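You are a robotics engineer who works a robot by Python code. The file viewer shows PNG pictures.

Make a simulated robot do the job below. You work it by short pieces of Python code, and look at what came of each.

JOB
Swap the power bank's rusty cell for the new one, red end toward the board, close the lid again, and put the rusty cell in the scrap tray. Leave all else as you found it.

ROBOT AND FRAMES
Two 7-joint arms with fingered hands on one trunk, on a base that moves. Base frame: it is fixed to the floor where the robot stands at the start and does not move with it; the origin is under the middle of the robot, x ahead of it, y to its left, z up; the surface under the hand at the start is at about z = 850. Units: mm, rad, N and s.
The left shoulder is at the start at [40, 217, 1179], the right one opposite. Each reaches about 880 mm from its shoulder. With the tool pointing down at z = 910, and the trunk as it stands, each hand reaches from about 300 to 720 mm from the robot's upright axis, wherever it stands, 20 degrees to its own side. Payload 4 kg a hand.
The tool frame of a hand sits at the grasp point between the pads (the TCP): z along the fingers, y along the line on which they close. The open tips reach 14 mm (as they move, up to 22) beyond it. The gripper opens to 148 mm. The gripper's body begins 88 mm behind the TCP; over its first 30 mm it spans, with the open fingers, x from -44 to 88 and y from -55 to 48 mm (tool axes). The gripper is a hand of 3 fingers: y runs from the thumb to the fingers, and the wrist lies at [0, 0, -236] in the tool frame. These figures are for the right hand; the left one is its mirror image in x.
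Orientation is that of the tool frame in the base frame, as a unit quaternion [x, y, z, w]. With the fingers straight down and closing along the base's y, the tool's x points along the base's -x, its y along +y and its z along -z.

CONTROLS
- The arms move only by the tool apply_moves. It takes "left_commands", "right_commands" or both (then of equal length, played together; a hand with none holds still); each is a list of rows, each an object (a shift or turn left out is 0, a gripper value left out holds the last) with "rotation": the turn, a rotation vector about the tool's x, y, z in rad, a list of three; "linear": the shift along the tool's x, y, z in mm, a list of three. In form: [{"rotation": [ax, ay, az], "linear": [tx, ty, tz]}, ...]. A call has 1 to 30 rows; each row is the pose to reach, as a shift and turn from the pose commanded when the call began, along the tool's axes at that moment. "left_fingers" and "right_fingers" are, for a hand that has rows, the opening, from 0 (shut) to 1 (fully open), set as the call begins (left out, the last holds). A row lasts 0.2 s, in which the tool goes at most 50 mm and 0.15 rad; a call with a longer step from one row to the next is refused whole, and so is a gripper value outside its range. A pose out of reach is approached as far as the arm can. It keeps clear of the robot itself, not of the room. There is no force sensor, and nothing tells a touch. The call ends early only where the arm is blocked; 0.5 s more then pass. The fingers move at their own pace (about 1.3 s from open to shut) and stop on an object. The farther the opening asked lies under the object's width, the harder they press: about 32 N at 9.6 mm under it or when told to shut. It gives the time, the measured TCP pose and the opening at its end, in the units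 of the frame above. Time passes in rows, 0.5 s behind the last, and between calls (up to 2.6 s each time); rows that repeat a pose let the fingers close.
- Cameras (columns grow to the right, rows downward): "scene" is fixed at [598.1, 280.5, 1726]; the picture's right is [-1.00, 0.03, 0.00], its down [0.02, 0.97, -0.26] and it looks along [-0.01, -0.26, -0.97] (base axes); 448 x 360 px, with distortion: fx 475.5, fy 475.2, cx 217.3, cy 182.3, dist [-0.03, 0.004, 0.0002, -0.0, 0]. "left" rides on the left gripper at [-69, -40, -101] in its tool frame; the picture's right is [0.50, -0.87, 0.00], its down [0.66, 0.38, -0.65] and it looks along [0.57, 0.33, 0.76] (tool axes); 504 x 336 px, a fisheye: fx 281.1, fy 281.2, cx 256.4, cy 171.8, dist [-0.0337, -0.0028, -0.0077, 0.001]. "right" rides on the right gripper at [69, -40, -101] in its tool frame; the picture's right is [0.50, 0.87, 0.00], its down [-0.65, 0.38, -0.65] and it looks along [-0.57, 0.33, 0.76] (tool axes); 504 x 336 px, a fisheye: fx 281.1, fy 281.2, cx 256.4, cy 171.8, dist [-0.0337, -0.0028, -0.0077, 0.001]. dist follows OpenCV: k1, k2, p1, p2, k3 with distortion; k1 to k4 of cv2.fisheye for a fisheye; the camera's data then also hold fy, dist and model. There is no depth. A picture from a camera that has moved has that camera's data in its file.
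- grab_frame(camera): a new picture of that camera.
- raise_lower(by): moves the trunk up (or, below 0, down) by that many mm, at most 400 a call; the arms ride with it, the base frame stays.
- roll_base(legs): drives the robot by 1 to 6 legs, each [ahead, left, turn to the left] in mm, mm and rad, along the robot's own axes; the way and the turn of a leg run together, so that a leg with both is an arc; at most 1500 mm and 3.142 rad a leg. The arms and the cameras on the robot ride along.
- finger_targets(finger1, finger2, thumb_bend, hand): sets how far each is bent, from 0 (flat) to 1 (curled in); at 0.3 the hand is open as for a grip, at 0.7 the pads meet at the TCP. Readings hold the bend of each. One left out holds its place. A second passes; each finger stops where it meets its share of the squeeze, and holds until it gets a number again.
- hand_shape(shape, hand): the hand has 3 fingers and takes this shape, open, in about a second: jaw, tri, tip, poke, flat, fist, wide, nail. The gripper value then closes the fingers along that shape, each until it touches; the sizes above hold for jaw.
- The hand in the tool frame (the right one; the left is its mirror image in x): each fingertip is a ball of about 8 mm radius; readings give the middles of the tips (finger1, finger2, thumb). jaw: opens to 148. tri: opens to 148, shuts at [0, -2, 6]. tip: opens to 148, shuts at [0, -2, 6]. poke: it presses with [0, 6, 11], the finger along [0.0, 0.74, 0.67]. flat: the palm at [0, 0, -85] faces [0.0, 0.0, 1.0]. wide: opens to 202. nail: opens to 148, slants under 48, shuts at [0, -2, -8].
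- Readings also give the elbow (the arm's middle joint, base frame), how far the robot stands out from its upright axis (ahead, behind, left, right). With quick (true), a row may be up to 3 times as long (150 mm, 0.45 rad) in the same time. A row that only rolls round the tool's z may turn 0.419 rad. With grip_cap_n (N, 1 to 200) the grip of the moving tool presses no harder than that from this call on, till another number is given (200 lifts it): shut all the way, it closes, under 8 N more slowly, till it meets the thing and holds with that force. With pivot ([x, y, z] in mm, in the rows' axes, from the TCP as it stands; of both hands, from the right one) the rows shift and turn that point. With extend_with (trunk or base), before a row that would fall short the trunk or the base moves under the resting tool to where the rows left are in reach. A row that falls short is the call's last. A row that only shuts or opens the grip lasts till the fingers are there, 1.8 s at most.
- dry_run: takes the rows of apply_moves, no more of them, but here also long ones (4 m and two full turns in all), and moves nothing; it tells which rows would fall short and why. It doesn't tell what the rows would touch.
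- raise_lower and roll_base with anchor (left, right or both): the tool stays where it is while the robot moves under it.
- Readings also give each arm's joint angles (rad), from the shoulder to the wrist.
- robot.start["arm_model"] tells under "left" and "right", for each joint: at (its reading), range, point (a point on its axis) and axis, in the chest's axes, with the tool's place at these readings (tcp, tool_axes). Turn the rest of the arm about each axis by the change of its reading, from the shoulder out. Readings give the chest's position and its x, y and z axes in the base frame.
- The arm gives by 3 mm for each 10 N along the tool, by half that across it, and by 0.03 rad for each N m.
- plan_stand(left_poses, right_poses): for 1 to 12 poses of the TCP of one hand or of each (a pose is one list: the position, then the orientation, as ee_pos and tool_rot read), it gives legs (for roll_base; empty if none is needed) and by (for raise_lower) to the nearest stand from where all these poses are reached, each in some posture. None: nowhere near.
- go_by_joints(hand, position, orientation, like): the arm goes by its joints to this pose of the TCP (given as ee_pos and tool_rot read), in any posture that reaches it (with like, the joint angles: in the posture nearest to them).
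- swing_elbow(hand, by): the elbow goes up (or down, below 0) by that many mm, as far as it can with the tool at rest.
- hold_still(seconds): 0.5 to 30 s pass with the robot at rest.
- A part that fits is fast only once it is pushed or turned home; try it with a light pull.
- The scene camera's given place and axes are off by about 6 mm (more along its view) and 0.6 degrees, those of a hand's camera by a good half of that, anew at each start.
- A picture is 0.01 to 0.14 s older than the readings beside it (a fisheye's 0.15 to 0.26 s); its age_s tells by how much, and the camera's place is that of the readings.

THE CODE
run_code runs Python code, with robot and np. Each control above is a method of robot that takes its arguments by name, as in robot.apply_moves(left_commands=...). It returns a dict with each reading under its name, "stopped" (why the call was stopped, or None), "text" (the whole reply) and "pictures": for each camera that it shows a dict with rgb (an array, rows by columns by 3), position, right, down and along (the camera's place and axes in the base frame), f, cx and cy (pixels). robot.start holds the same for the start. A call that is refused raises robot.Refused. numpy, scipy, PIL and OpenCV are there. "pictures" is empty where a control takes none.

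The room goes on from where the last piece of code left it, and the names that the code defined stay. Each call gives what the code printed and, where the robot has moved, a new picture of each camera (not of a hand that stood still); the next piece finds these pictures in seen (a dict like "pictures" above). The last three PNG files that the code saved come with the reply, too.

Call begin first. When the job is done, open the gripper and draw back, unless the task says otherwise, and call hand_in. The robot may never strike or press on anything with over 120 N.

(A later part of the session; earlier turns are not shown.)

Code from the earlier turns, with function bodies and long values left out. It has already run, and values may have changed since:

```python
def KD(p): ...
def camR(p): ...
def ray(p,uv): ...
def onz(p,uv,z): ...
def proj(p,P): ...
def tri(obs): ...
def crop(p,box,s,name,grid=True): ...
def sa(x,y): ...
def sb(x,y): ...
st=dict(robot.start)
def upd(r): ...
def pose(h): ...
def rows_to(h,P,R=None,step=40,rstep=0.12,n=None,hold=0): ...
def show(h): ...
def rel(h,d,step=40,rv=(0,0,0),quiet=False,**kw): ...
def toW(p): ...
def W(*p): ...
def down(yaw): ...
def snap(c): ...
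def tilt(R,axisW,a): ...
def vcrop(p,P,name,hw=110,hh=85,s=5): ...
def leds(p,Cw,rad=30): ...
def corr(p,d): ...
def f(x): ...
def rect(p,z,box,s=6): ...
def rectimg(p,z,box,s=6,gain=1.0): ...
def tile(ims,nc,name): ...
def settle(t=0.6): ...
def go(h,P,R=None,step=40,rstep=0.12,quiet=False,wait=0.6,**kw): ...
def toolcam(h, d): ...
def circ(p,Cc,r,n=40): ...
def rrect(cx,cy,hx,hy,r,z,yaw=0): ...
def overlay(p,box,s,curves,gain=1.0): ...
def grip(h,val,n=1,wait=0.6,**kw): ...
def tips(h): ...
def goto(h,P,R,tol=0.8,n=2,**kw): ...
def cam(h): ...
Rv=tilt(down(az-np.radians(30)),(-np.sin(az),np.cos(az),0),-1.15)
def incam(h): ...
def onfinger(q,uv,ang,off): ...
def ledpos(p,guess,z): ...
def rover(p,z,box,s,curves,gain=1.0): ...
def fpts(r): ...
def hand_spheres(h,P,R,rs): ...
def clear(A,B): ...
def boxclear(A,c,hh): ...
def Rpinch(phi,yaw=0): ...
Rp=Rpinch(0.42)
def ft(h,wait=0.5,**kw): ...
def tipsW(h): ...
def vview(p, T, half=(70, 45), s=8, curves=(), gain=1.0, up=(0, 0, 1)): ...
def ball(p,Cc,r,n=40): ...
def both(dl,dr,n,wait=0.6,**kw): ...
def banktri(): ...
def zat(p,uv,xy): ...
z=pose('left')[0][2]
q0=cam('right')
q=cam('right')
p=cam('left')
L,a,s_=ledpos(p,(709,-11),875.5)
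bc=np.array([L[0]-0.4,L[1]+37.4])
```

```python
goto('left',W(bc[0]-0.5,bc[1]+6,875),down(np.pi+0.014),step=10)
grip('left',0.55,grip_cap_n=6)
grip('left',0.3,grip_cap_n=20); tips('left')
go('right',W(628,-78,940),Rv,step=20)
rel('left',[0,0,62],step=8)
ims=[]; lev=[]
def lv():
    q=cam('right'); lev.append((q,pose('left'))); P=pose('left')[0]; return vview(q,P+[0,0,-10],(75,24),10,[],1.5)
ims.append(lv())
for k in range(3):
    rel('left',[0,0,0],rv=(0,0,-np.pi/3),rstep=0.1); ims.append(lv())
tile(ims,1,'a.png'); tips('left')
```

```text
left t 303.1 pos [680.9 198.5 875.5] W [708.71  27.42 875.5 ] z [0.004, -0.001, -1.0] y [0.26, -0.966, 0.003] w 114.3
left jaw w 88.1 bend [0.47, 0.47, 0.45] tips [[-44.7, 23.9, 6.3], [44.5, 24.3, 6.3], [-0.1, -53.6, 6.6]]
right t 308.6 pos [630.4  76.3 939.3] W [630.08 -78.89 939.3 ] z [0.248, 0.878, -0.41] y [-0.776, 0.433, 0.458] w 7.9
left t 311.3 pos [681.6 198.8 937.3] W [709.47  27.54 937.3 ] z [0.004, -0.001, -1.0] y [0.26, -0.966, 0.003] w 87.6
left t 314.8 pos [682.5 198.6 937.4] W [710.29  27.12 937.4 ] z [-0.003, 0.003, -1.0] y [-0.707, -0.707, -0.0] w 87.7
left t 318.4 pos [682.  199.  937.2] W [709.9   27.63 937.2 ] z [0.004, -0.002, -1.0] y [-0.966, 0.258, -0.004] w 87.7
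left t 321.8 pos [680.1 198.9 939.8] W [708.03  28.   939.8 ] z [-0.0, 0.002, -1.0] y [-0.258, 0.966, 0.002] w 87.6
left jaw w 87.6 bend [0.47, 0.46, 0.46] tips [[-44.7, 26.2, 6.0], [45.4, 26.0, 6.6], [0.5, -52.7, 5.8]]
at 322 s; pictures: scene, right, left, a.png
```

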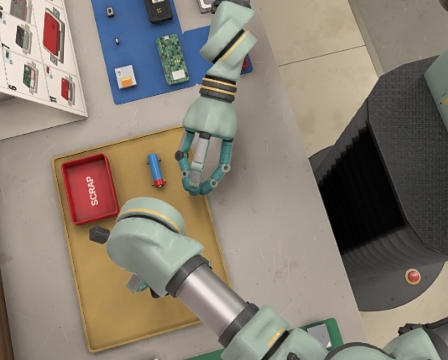

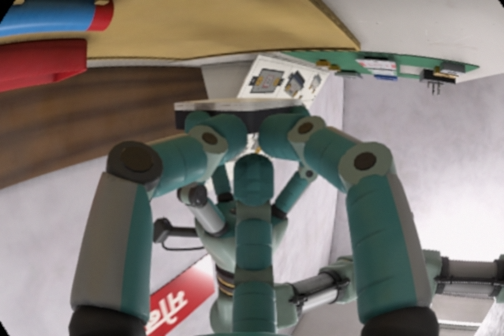

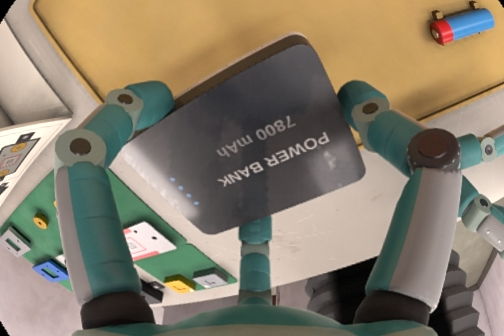

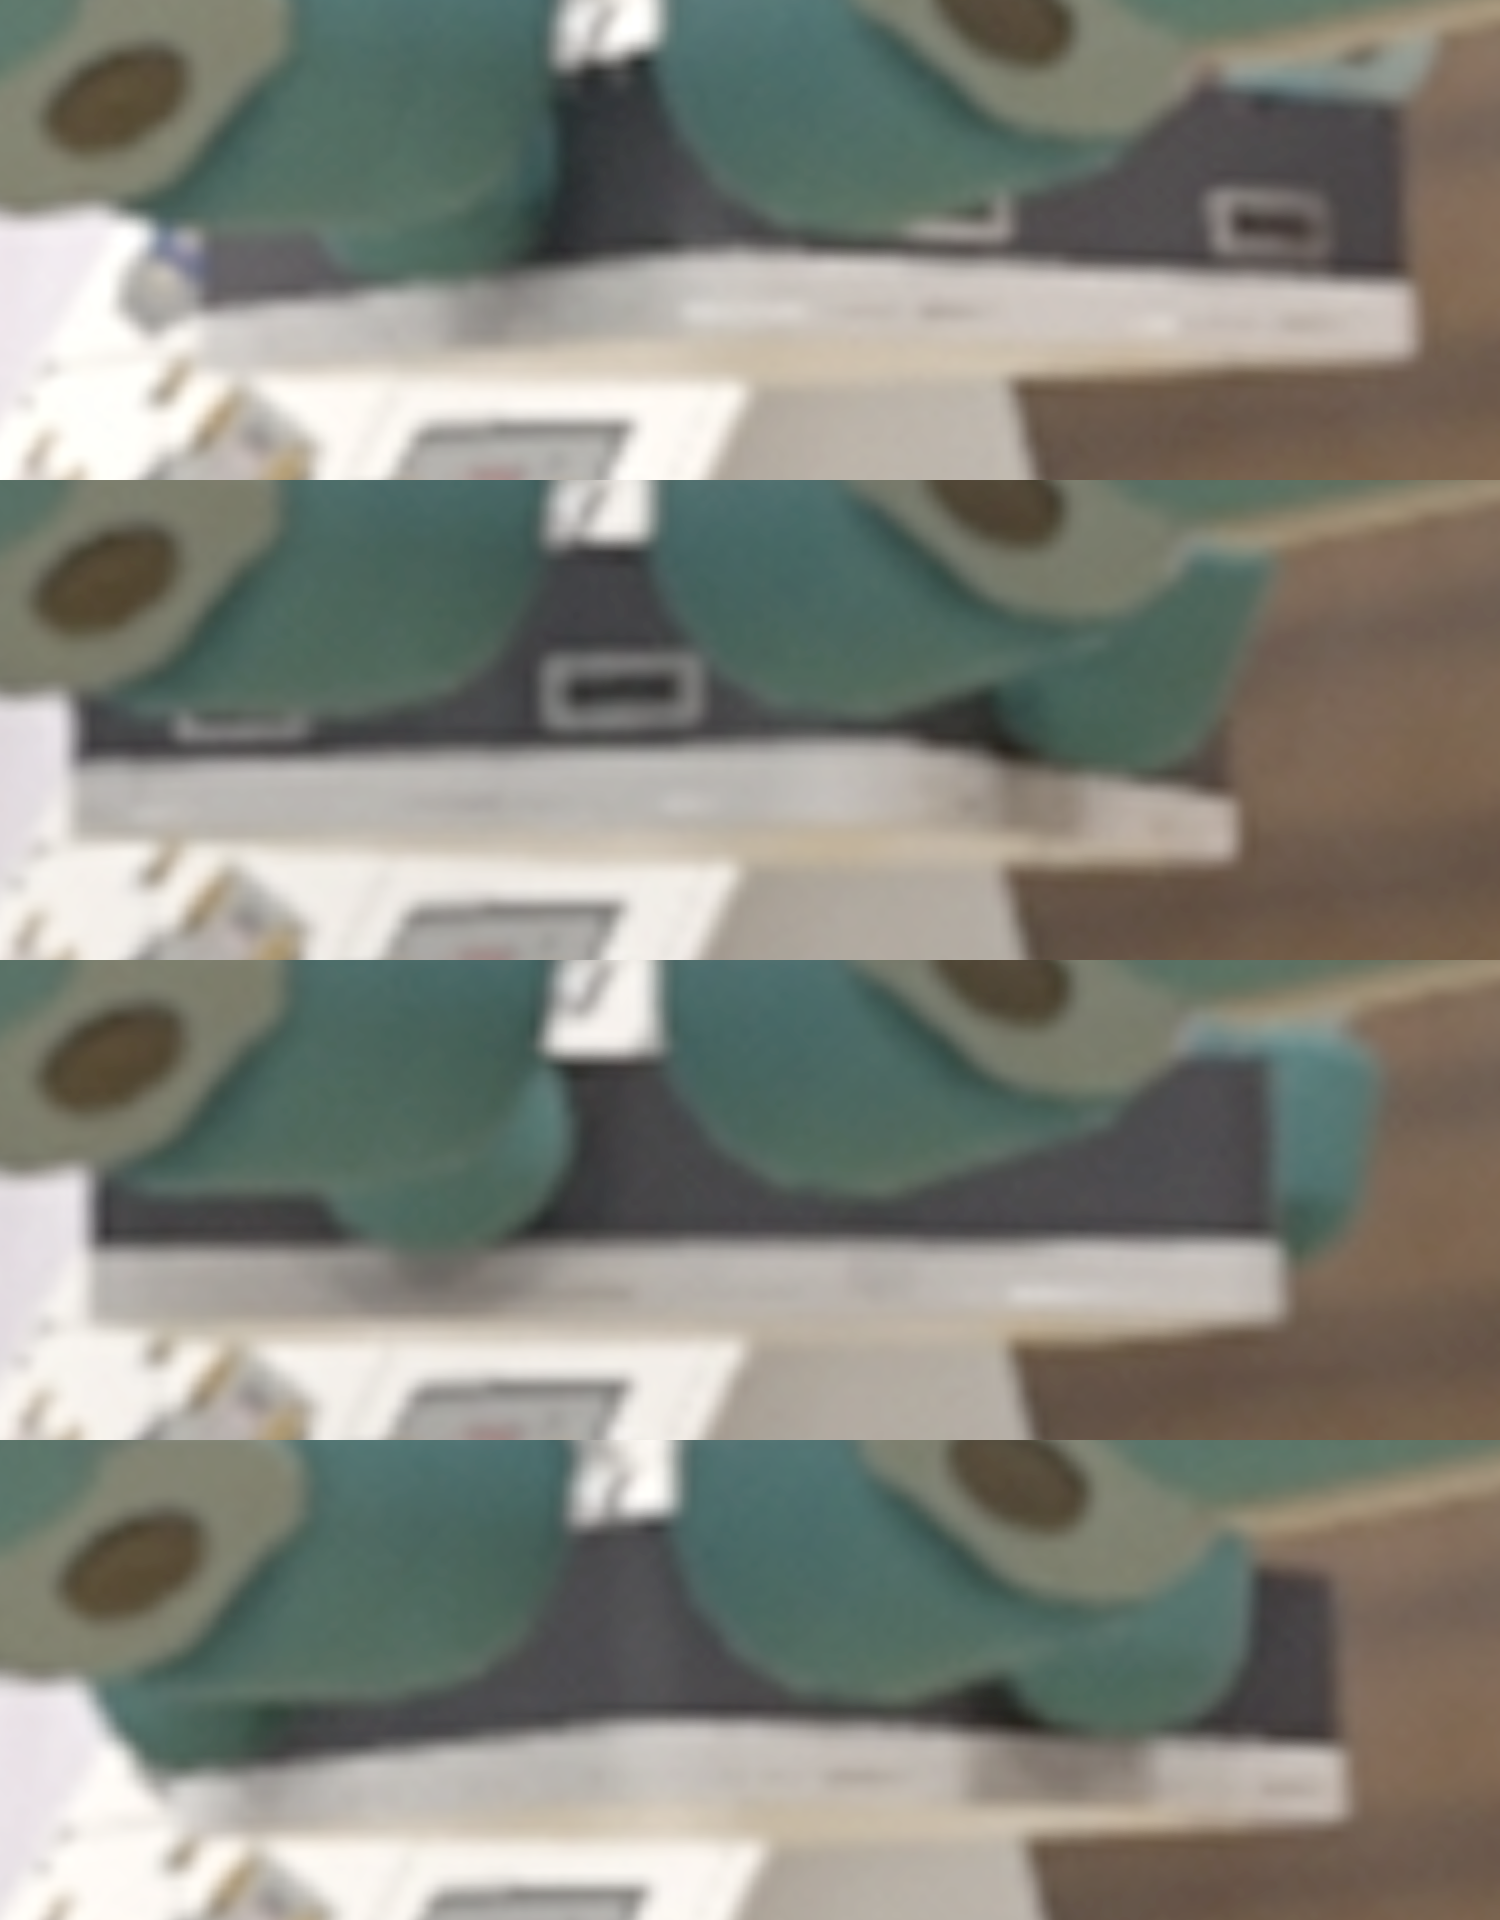

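```python
go('right',W(610,-150,990),Rv)
go('left',pose('left')[0],down(np.pi/2),rstep=0.1)
go('left',W(709,30,937),down(np.pi),rstep=0.1)
goto('left',W(709,30,883),down(np.pi),step=8); tips('left')
go('right',W(690,-150,990),Rp,rstep=0.13)
ft('right',finger1=0.42,finger2=0.42,thumb_bend=0.54)
go('right',W(709,-50,912),Rp,step=20)
q=cam('right'); p=cam('left')
lp=leds(p,W(709,-13,883),rad=26); lq=leds(q,W(709,-13,883),rad=20)
for a,b in zip(lp,lq):
    X,e=tri([(p,a),(q,b)]); print(toW(X),e)
print(tipsW('left'),tipsW('right'))
```

```text
right t 323.6 pos [625.5   1.5 989.8] W [ 607.18 -150.26  989.8 ] z [0.256, 0.874, -0.413] y [-0.771, 0.442, 0.459] w 7.9
left t 328.0 pos [680.7 199.8 937.4] W [708.84  28.73 937.4 ] z [0.002, -0.004, -1.0] y [-0.97, -0.244, -0.001] w 87.5
left t 332.3 pos [680.1 199.  937. ] W [708.06  28.09 937.  ] z [-0.004, 0.002, -1.0] y [0.24, -0.971, -0.002] w 87.4
left t 337.3 pos [683.  200.5 884.1] W [711.24  28.85 884.1 ] z [-0.002, 0.004, -1.0] y [0.248, -0.969, -0.004] w 87.1
left jaw w 87.1 bend [0.47, 0.46, 0.46] tips [[-44.1, 26.3, 6.1], [45.4, 26.0, 6.6], [-0.5, -50.6, 5.9]]
right t 342.3 pos [708.1  21.8 991.1] W [ 692.24 -150.61  991.1 ] z [-0.219, 0.884, -0.413] y [0.102, -0.4, -0.911] w 7.9
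right fingers w 69.8 bend [0.42, 0.42, 0.54] tips [[51.8, 30.4, 6.0], [-51.7, 29.0, 5.7], [0.2, -36.9, 6.1]]
right t 347.4 pos [697.6 124.  912.2] W [706.84 -48.91 912.2 ] z [-0.223, 0.888, -0.402] y [0.101, -0.389, -0.916] w 69.8
Traceback (most recent call last):
  File "code45", line 11, in <module>
    for a,b in zip(lp,lq):
               ~~~^^^^^^^
TypeError: 'NoneType' object is not iterable
at 347 s; pictures: scene, right, left
```

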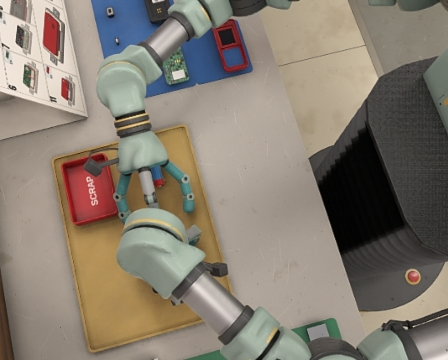

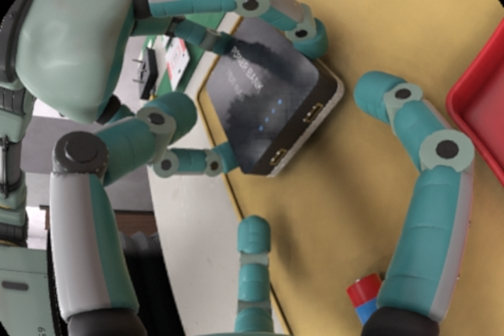

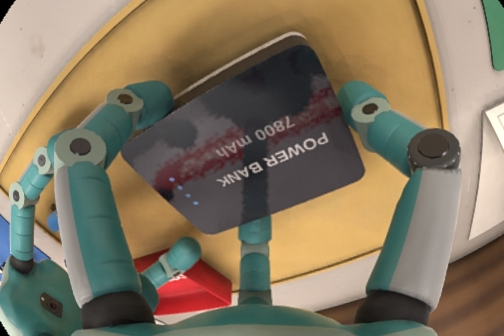

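```python
rel('left',[0,0,-3.5],step=2)
Lz0=pose('left')[0][2]; bx=tipsW('left')[:2,0].mean()
go('right',W(bx,-17,899),Rp,step=8)
ft('right',finger1=0.435,finger2=0.435)
goto('right',W(bx,-16,894),Rp,step=2,n=1)
Rz0=pose('right')[0][2]
ft('right',finger1=0.56,finger2=0.56,wait=1.0)
def log(cl,cr):
    t=tipsW('right'); Lz=pose('left')[0][2]; Rz=pose('right')[0][2]
    print('giveL %.1f giveR %.1f d %.1f width %.1f'%(cl-Lz,Rz-cr,t[:2,2].mean()-Lz,t[0,0]-t[1,0]),t[:2].ravel(),st['right_fingertips'][:2],st['left_fingertips'])
    return t[:2,2].mean()-Lz,t[0,0]-t[1,0]
cl,cr=Lz0,Rz0; log(cl,cr)
ims=[vview(cam('right'),W(715,-15,868),(55,35),6,[],1.4)]
for i in range(5):
    if i<2: rel('right',[0,0,-2.5],step=2.5,quiet=True,wait=0.5); cr-=2.5
    else: rel('left',[0,0,2.5],step=2.5,quiet=True,wait=0.5); cl+=2.5
    d,w=log(cl,cr); ims.append(vview(cam('right'),W(715,-15,868),(55,35),6,[],1.4))
    if w<87 or d<-17.5: break
tile(ims,2,'a.png')
```

```text
left t 348.7 pos [680.1 200.4 880.7] W [708.4   29.45 880.7 ] z [-0.002, 0.004, -1.0] y [0.248, -0.969, -0.004] w 87.1
right t 350.8 pos [693.9 157.8 898.8] W [711.45 -15.22 898.8 ] z [-0.224, 0.885, -0.408] y [0.101, -0.396, -0.913] w 69.8
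right fingers w 68.3 bend [0.43, 0.43, 0.54] tips [[50.0, 29.2, 5.6], [-51.1, 29.0, 6.5], [0.2, -36.9, 6.1]]
right t 355.0 pos [692.2 155.2 893.1] W [709.17 -17.33 893.1 ] z [-0.218, 0.885, -0.411] y [0.096, -0.399, -0.912] w 68.3
right fingers w 60.6 bend [0.47, 0.47, 0.54] tips [[45.5, 23.4, 7.2], [-44.1, 21.3, 6.1], [0.2, -36.9, 6.1]]
giveL -0.9 giveR 0.0 d -11.6 width 89.6 [753.96 -20.48 868.78 664.36 -20.09 871.2 ] [[45.5, 23.4, 7.2], [-44.1, 21.3, 6.1]] [[-44.1, 26.3, 6.1], [45.4, 26.0, 6.6], [-0.1, -51.7, 6.0]]
giveL -1.0 giveR 1.3 d -12.9 width 89.6 [754.64 -19.82 867.58 665.04 -19.43 870.  ] [[45.5, 23.4, 7.2], [-44.1, 21.3, 6.1]] [[-44.1, 26.3, 6.1], [45.4, 26.0, 6.6], [-0.1, -51.7, 6.0]]
giveL -0.3 giveR 2.6 d -12.8 width 89.9 [754.56 -18.26 867.75 664.66 -17.86 868.74] [[45.9, 21.9, 7.2], [-44.0, 21.1, 6.7]] [[-44.1, 26.3, 6.1], [45.4, 26.0, 6.6], [-0.1, -51.7, 6.0]]
giveL 0.9 giveR 3.1 d -12.6 width 89.5 [754.56 -18.47 869.54 665.06 -17.91 869.91] [[45.8, 20.8, 6.5], [-43.7, 20.5, 6.4]] [[-44.1, 26.3, 6.1], [45.4, 26.0, 6.6], [-0.1, -51.7, 6.0]]
giveL 3.1 giveR 2.4 d -13.0 width 89.3 [753.5  -19.58 868.66 664.22 -18.14 870.63] [[44.9, 21.0, 6.2], [-44.4, 19.1, 6.3]] [[-44.1, 26.3, 6.1], [45.4, 26.0, 6.6], [-0.1, -51.7, 6.0]]
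giveL 3.0 giveR 3.0 d -14.5 width 90.0 [752.87 -18.76 870.33 662.87 -17.34 871.  ] [[44.5, 20.2, 5.6], [-45.5, 19.2, 6.4]] [[-44.1, 26.3, 6.1], [45.4, 26.0, 6.6], [-0.1, -51.7, 6.0]]
at 362 s; pictures: scene, right, a.png
```

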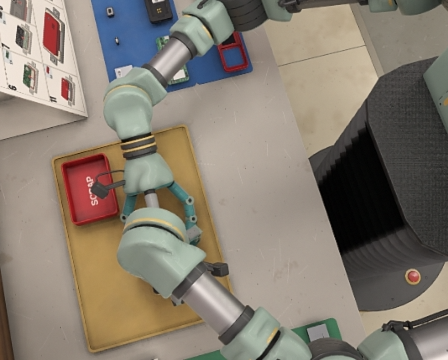

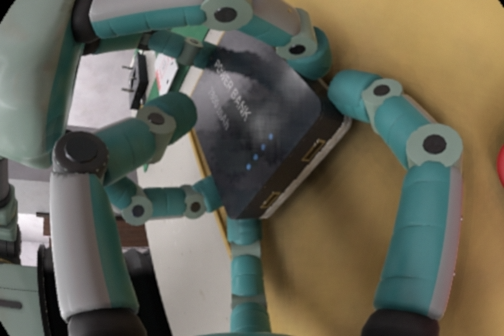

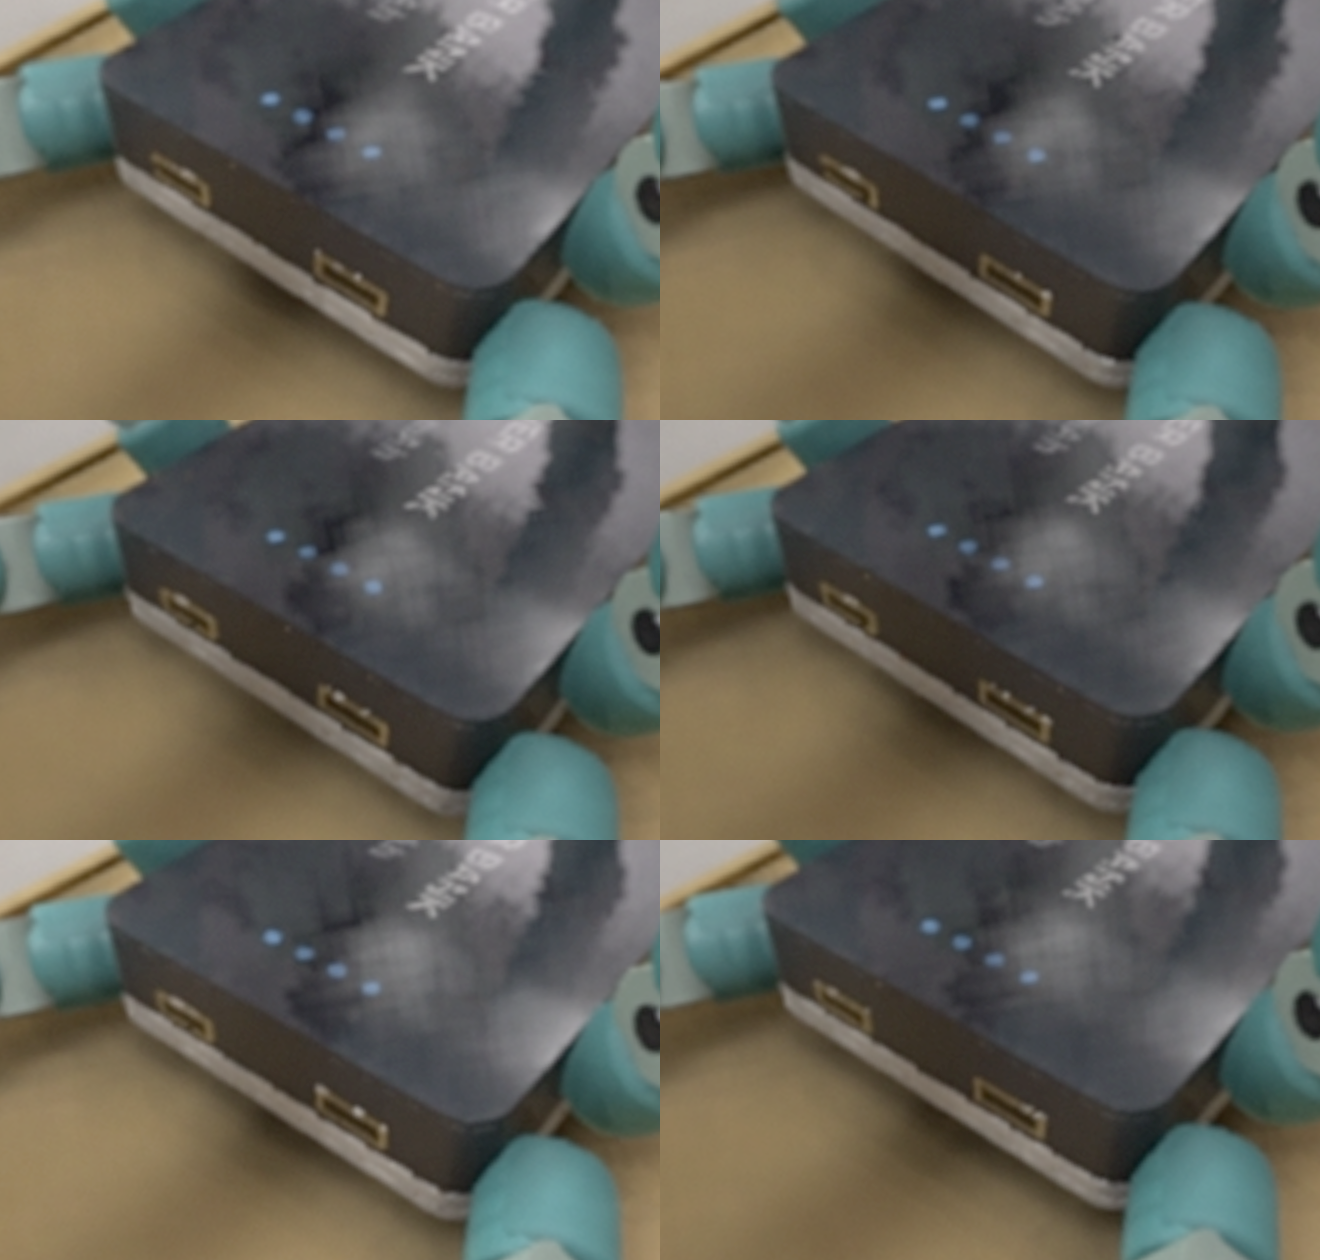

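```python
grip('left',0.2,grip_cap_n=32,wait=0.5); log(cl,cr)
ims=[]
for i in range(4):
    if i%2==0: rel('right',[0,0,-2.5],step=2.5,quiet=True,wait=0.5); cr-=2.5
    else: rel('left',[0,0,2.5],step=2.5,quiet=True,wait=0.5); cl+=2.5
    d,w=log(cl,cr); ims.append(vview(cam('right'),W(715,-15,868),(55,35),6,[],1.4))
    if w<87 or d<-19 or cl-pose('left')[0][2]<1: break
tile(ims,2,'a.png')
```

```text
giveL 2.9 giveR 3.1 d -14.5 width 90.0 [752.87 -18.76 870.43 662.87 -17.34 871.1 ] [[44.5, 20.2, 5.6], [-45.5, 19.2, 6.4]] [[-44.3, 25.2, 5.6], [44.2, 24.5, 4.8], [0.0, -51.1, 6.7]]
giveL 4.3 giveR 3.3 d -14.3 width 90.2 [754.18 -18.38 869.22 663.98 -18.09 870.06] [[45.2, 18.7, 6.3], [-45.0, 18.0, 6.0]] [[-44.3, 25.2, 5.6], [44.2, 24.5, 4.8], [0.0, -51.1, 6.7]]
giveL 4.6 giveR 3.8 d -15.6 width 89.5 [753.41 -18.12 870.46 663.91 -18.38 870.56] [[44.5, 17.8, 6.5], [-45.0, 18.0, 6.0]] [[-44.3, 25.2, 5.6], [44.6, 25.2, 6.4], [0.0, -51.1, 6.7]]
giveL 4.3 giveR 5.6 d -15.5 width 89.1 [753.86 -17.76 871.4  664.76 -16.94 870.36] [[44.8, 16.4, 5.8], [-44.3, 17.1, 6.6]] [[-44.3, 25.2, 5.6], [44.6, 25.2, 6.4], [0.0, -51.1, 6.7]]
giveL 4.3 giveR 6.5 d -16.1 width 89.1 [754.26 -19.82 872.57 665.16 -18.66 873.03] [[44.3, 16.1, 5.8], [-44.8, 15.3, 6.3]] [[-43.6, 26.6, 6.0], [44.6, 25.2, 6.4], [0.0, -51.1, 6.7]]
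at 368 s; pictures: scene, left, a.png
```

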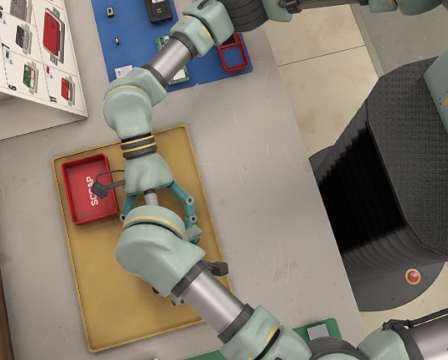

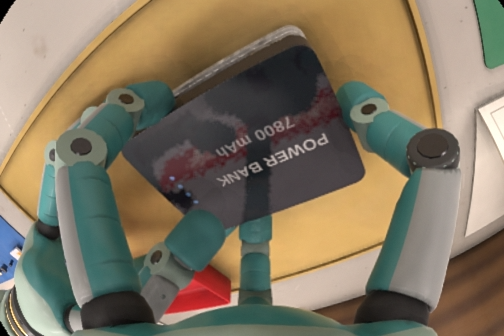

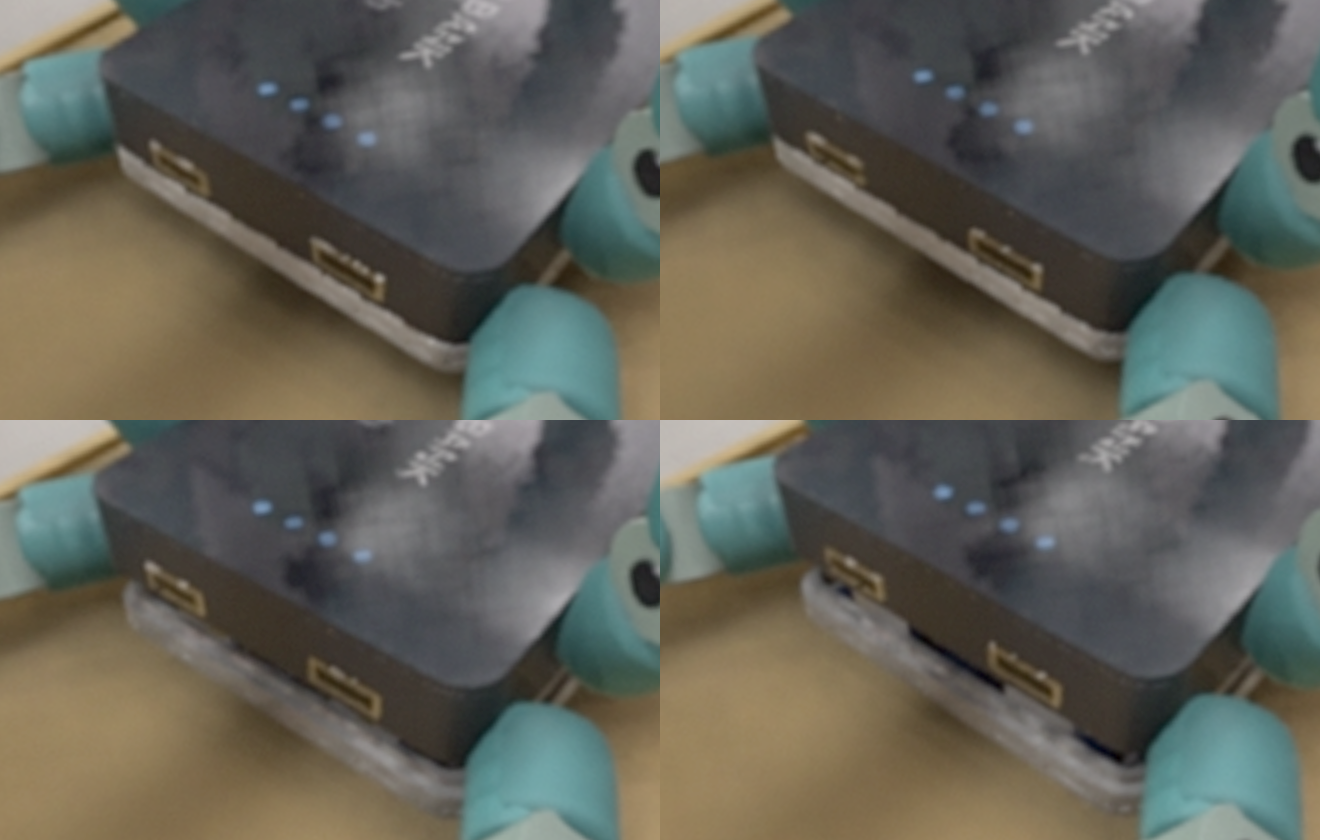

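```python
for i in range(2):
    rel('right',[0,0,8],step=2,quiet=True); cr+=8; log(cl,cr)
ft('right',finger1=0.41,finger2=0.41); print(tipsW('right')); show('left')
rel('right',W(0,-32,10),step=8)
q=cam('right'); vview(q,W(709,15,868),(80,50),8,[],1.4).save('a.png')
```

```text
giveL 0.1 giveR 3.8 d -16.6 width 89.9 [753.11 -18.68 876.73 663.21 -18.43 876.21] [[44.9, 17.0, 6.3], [-45.0, 17.7, 6.4]] [[-43.6, 26.6, 6.0], [44.1, 26.5, 7.1], [0.0, -51.1, 6.7]]
giveL -0.4 giveR 1.5 d -13.8 width 90.9 [754.56 -20.04 879.68 663.66 -19.65 880.02] [[46.5, 20.3, 6.0], [-44.4, 20.0, 5.6]] [[-43.8, 25.3, 6.2], [44.1, 26.5, 7.1], [0.0, -51.1, 6.7]]
right fingers w 71.5 bend [0.41, 0.41, 0.54] tips [[52.8, 30.6, 5.9], [-53.3, 30.5, 6.1], [0.6, -37.9, 5.9]]
[[759.72 -22.33 870.78]
 [653.62 -21.31 870.94]
 [707.82   6.01 933.39]]
left t 373.5 pos [682.  200.5 892.5] W [710.27  29.09 892.5 ] z [0.001, 0.006, -1.0] y [0.25, -0.968, -0.006] w 85.5
right t 375.7 pos [700.7 123.4 911.1] W [709.71 -50.24 911.1 ] z [-0.215, 0.887, -0.408] y [0.095, -0.397, -0.913] w 71.5
at 376 s; pictures: scene, right, left, a.png
```

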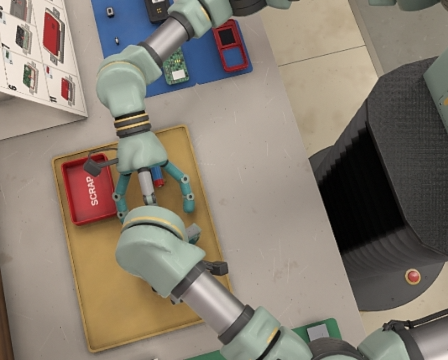

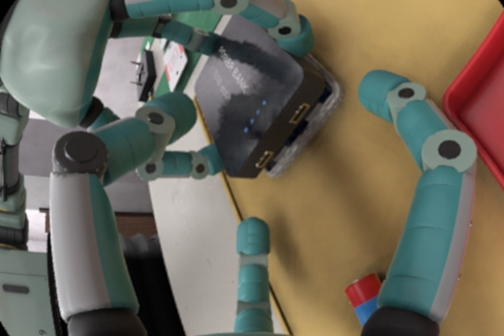

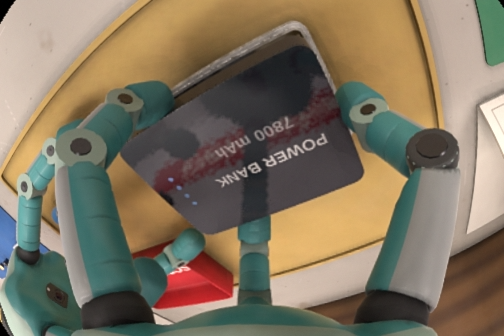

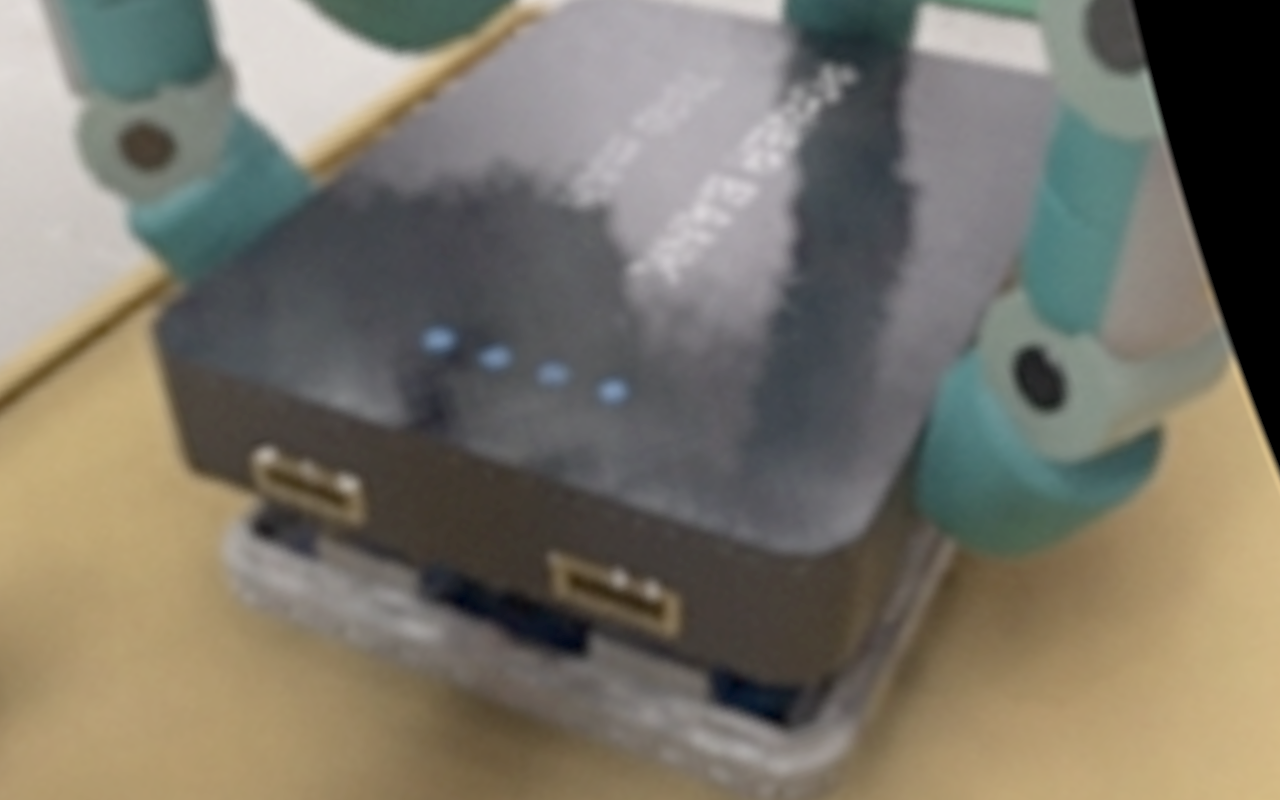

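```python
rel('left',[0,0,35],step=5,grip_cap_n=12); tips('left')
go('left',W(650,190,935),down(np.pi),step=20); tips('left')
go('right',W(700,-90,970),Rp,step=20)
upd(robot.hand_shape(shape='jaw',hand='right'))
go('right',W(700,-20,960),down(np.pi),rstep=0.12); print(st['right_joint angles'])
go('right',W(709,20,915),down(2.6)); 
q=cam('right'); inner=[q]
rectimg(q,868,(650,770,-50,95),9,1.2).save('a.png')
```

```text
left t 378.2 pos [681.1 201.6 927.6] W [709.66  30.37 927.6 ] z [0.001, 0.006, -1.0] y [0.25, -0.968, -0.006] w 89.6
left jaw w 89.6 bend [0.46, 0.46, 0.47] tips [[-44.7, 25.5, 6.2], [44.7, 25.6, 6.3], [-0.2, -52.1, 7.0]]
left t 381.8 pos [586.4 342.3 935. ] W [651.92 189.84 935.  ] z [-0.005, -0.005, -1.0] y [0.238, -0.971, 0.003] w 89.6
left jaw w 89.6 bend [0.46, 0.46, 0.47] tips [[-44.7, 25.5, 6.2], [44.7, 25.6, 6.3], [-0.2, -52.1, 7.0]]
right t 383.8 pos [700.6  82.  970.3] W [699.57 -90.38 970.3 ] z [-0.224, 0.884, -0.409] y [0.098, -0.398, -0.912] w 71.5
right t 388.7 pos [684.2 150.4 959.9] W [700.25 -20.05 959.9 ] z [0.0, 0.0, -1.0] y [0.24, -0.971, 0.0] w 146.8
[1.738, 0.166, -1.751, 1.244, -1.925, 1.782, -1.068]
right t 390.9 pos [682.6 192.5 914.1] W [708.91  21.18 914.1 ] z [0.002, -0.002, -1.0] y [-0.295, -0.956, 0.002] w 146.8
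at 391 s; pictures: scene, right, left, a.png
```

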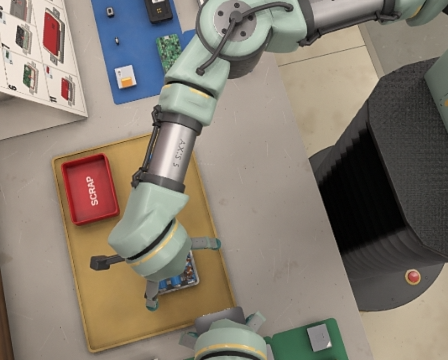

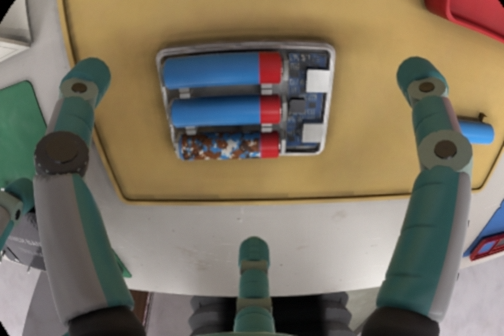

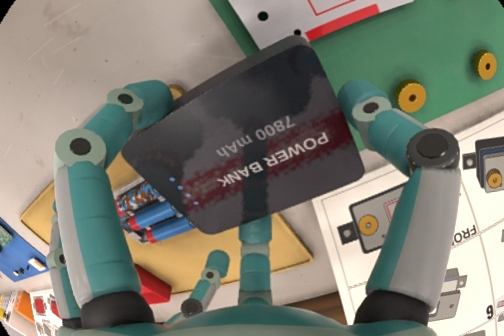

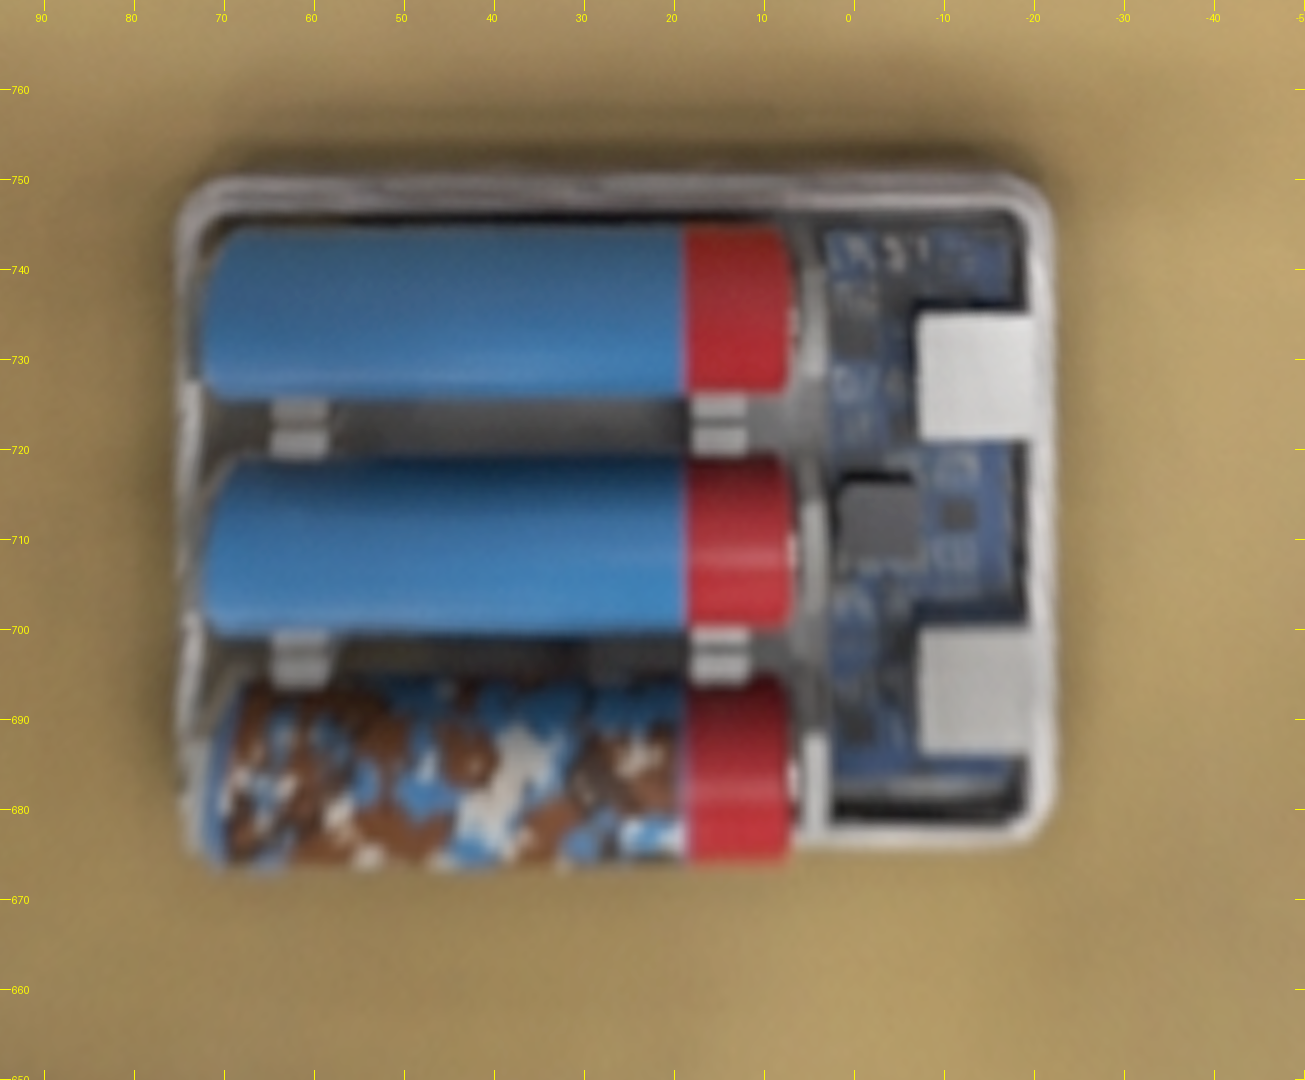

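```python
go('left',W(580,230,960),down(np.pi),step=20)
go('right',W(700,20,925),down(1.05),rstep=0.14); q=cam('right'); inner.append(q)
a=vview(q,W(695,25,862),(60,42),8,[],1.2)
go('right',W(690,35,915),down(-0.52),rstep=0.14); q=cam('right'); inner.append(q)
b=vview(q,W(695,25,862),(60,42),8,[],1.2)
go('right',W(660,30,930),tilt(down(-0.3),(0,1,0),-0.55)); q=cam('right'); inner.append(q); print(st['right_joint angles'])
c=vview(q,W(695,25,862),(60,42),8,[],1.2)
tile([a,b,c],2,'a.png')
```

```text
left t 393.5 pos [504.7 363.6 960.5] W [577.82 230.32 960.5 ] z [-0.002, -0.0, -1.0] y [0.238, -0.971, -0.0] w 89.7
right t 397.5 pos [674.1 188.6 925.6] W [699.72  19.46 925.6 ] z [0.002, 0.004, -1.0] y [-0.964, 0.268, -0.001] w 146.8
right t 401.0 pos [662.1 200.2 915.6] W [690.89  33.62 915.6 ] z [-0.005, -0.005, -1.0] y [0.269, 0.963, -0.006] w 146.8
right t 403.3 pos [631.8 190.5 931. ] W [659.14  31.56 931.  ] z [0.505, 0.131, -0.853] y [0.018, 0.987, 0.162] w 146.8
[1.525, 0.176, -1.574, 1.864, -2.829, 1.998, 2.89]
at 403 s; pictures: scene, right, left, a.png
```

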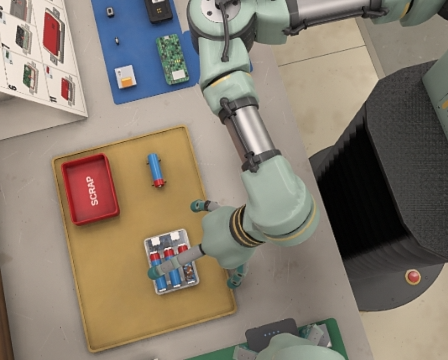

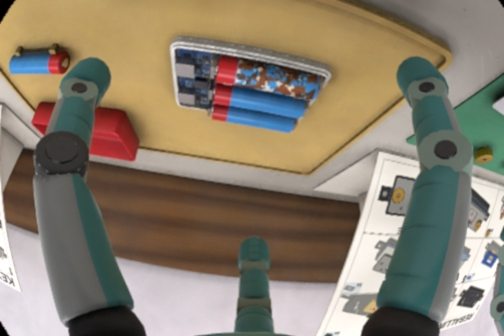

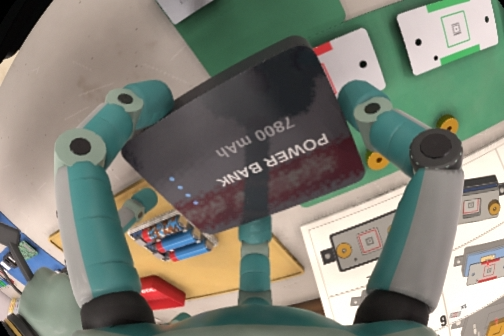

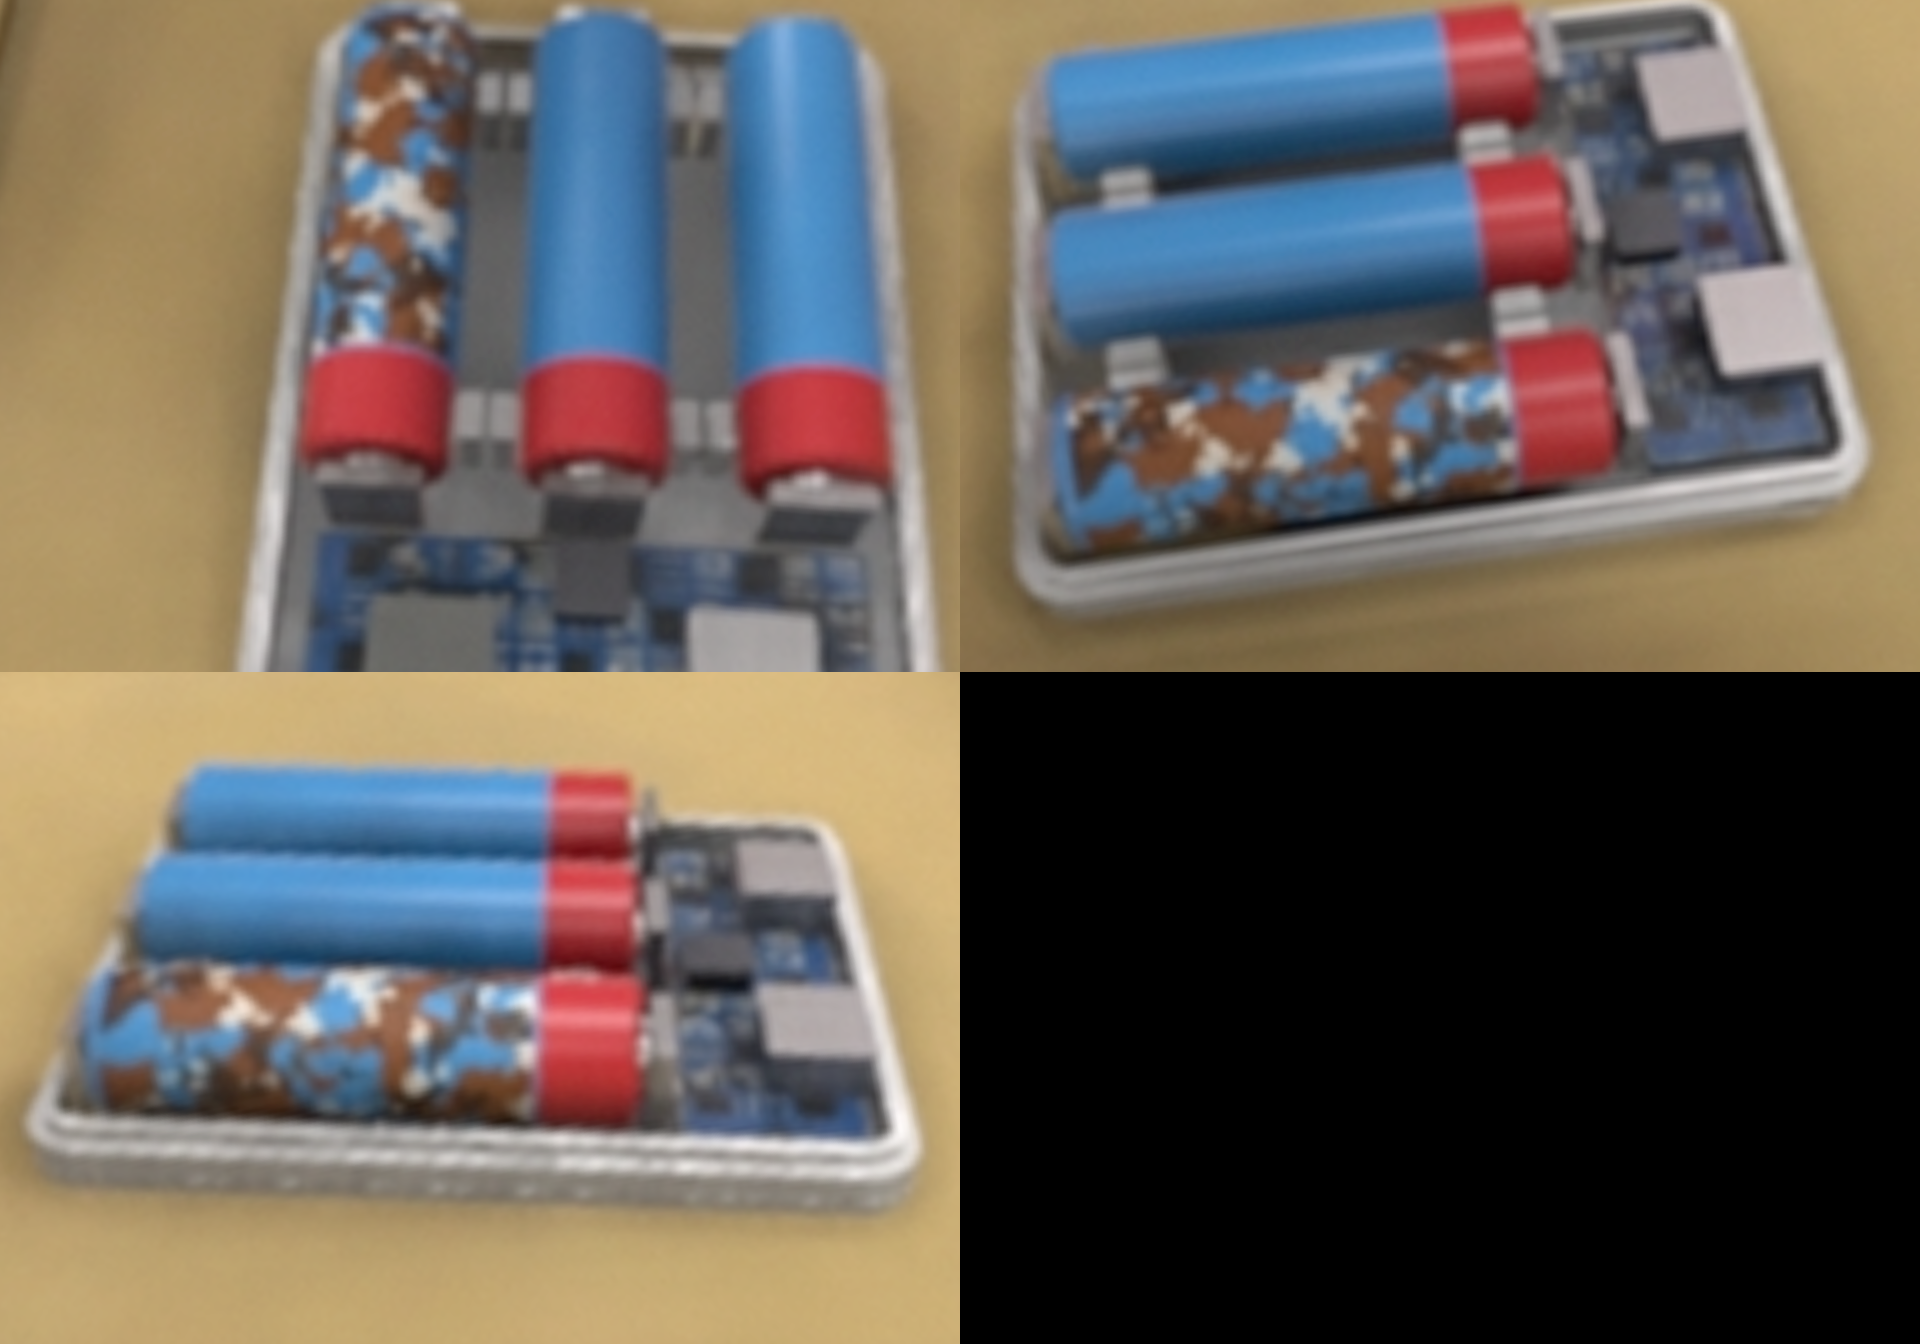

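```python
def cellcurves(p,c,yaw=0,r=9.2,L=65,col=(255,255,0),ax=None):
    c=W(c); a=W(-np.sin(yaw),np.cos(yaw),0) if ax is None else np.array(ax); e1=np.cross(a,[0,0,1]); e1/=np.linalg.norm(e1); e2=np.cross(e1,a); t=np.linspace(0,2*np.pi,40)
    out=[(c+s*a*L/2+r*(np.outer(np.cos(t),e1)+np.outer(np.sin(t),e2)),col) for s in(-1,1)]
    d=c-p['position']; d-=a*(d@a); D=np.linalg.norm(d); d/=D; n=np.cross(a,d)
    for s in(-1,1): out.append((c-d*r*r/D+s*n*r*np.sqrt(1-(r/D)**2)+np.outer(np.linspace(-L/2,L/2,10),a),col))
    return out
def basecurves(p,cx,cy,yaw=0,z0=852,cells=(-1,0,1)):
    cv_=[(rrect(cx,cy,39.5,51.3,6.5,z0,yaw),(0,255,255)),(rrect(cx,cy,39.5,51.3,6.5,z0+6.5,yaw),(0,255,0)),(rrect(cx,cy,37.5,49.3,4.5,z0+9,yaw),(255,0,255))]
    c,s=np.cos(yaw),np.sin(yaw)
    for k in cells: cv_+=cellcurves(p,(cx+c*24.6*k-s*13.3,cy+s*24.6*k+c*13.3,z0+11.5),yaw)
    return cv_
tile([vview(q,W(708,25,862),(64,46),7,basecurves(q,709.3,25.3),1.2) for q in inner],2,'a.png')
```

```text
at 403 s; pictures: a.png
```

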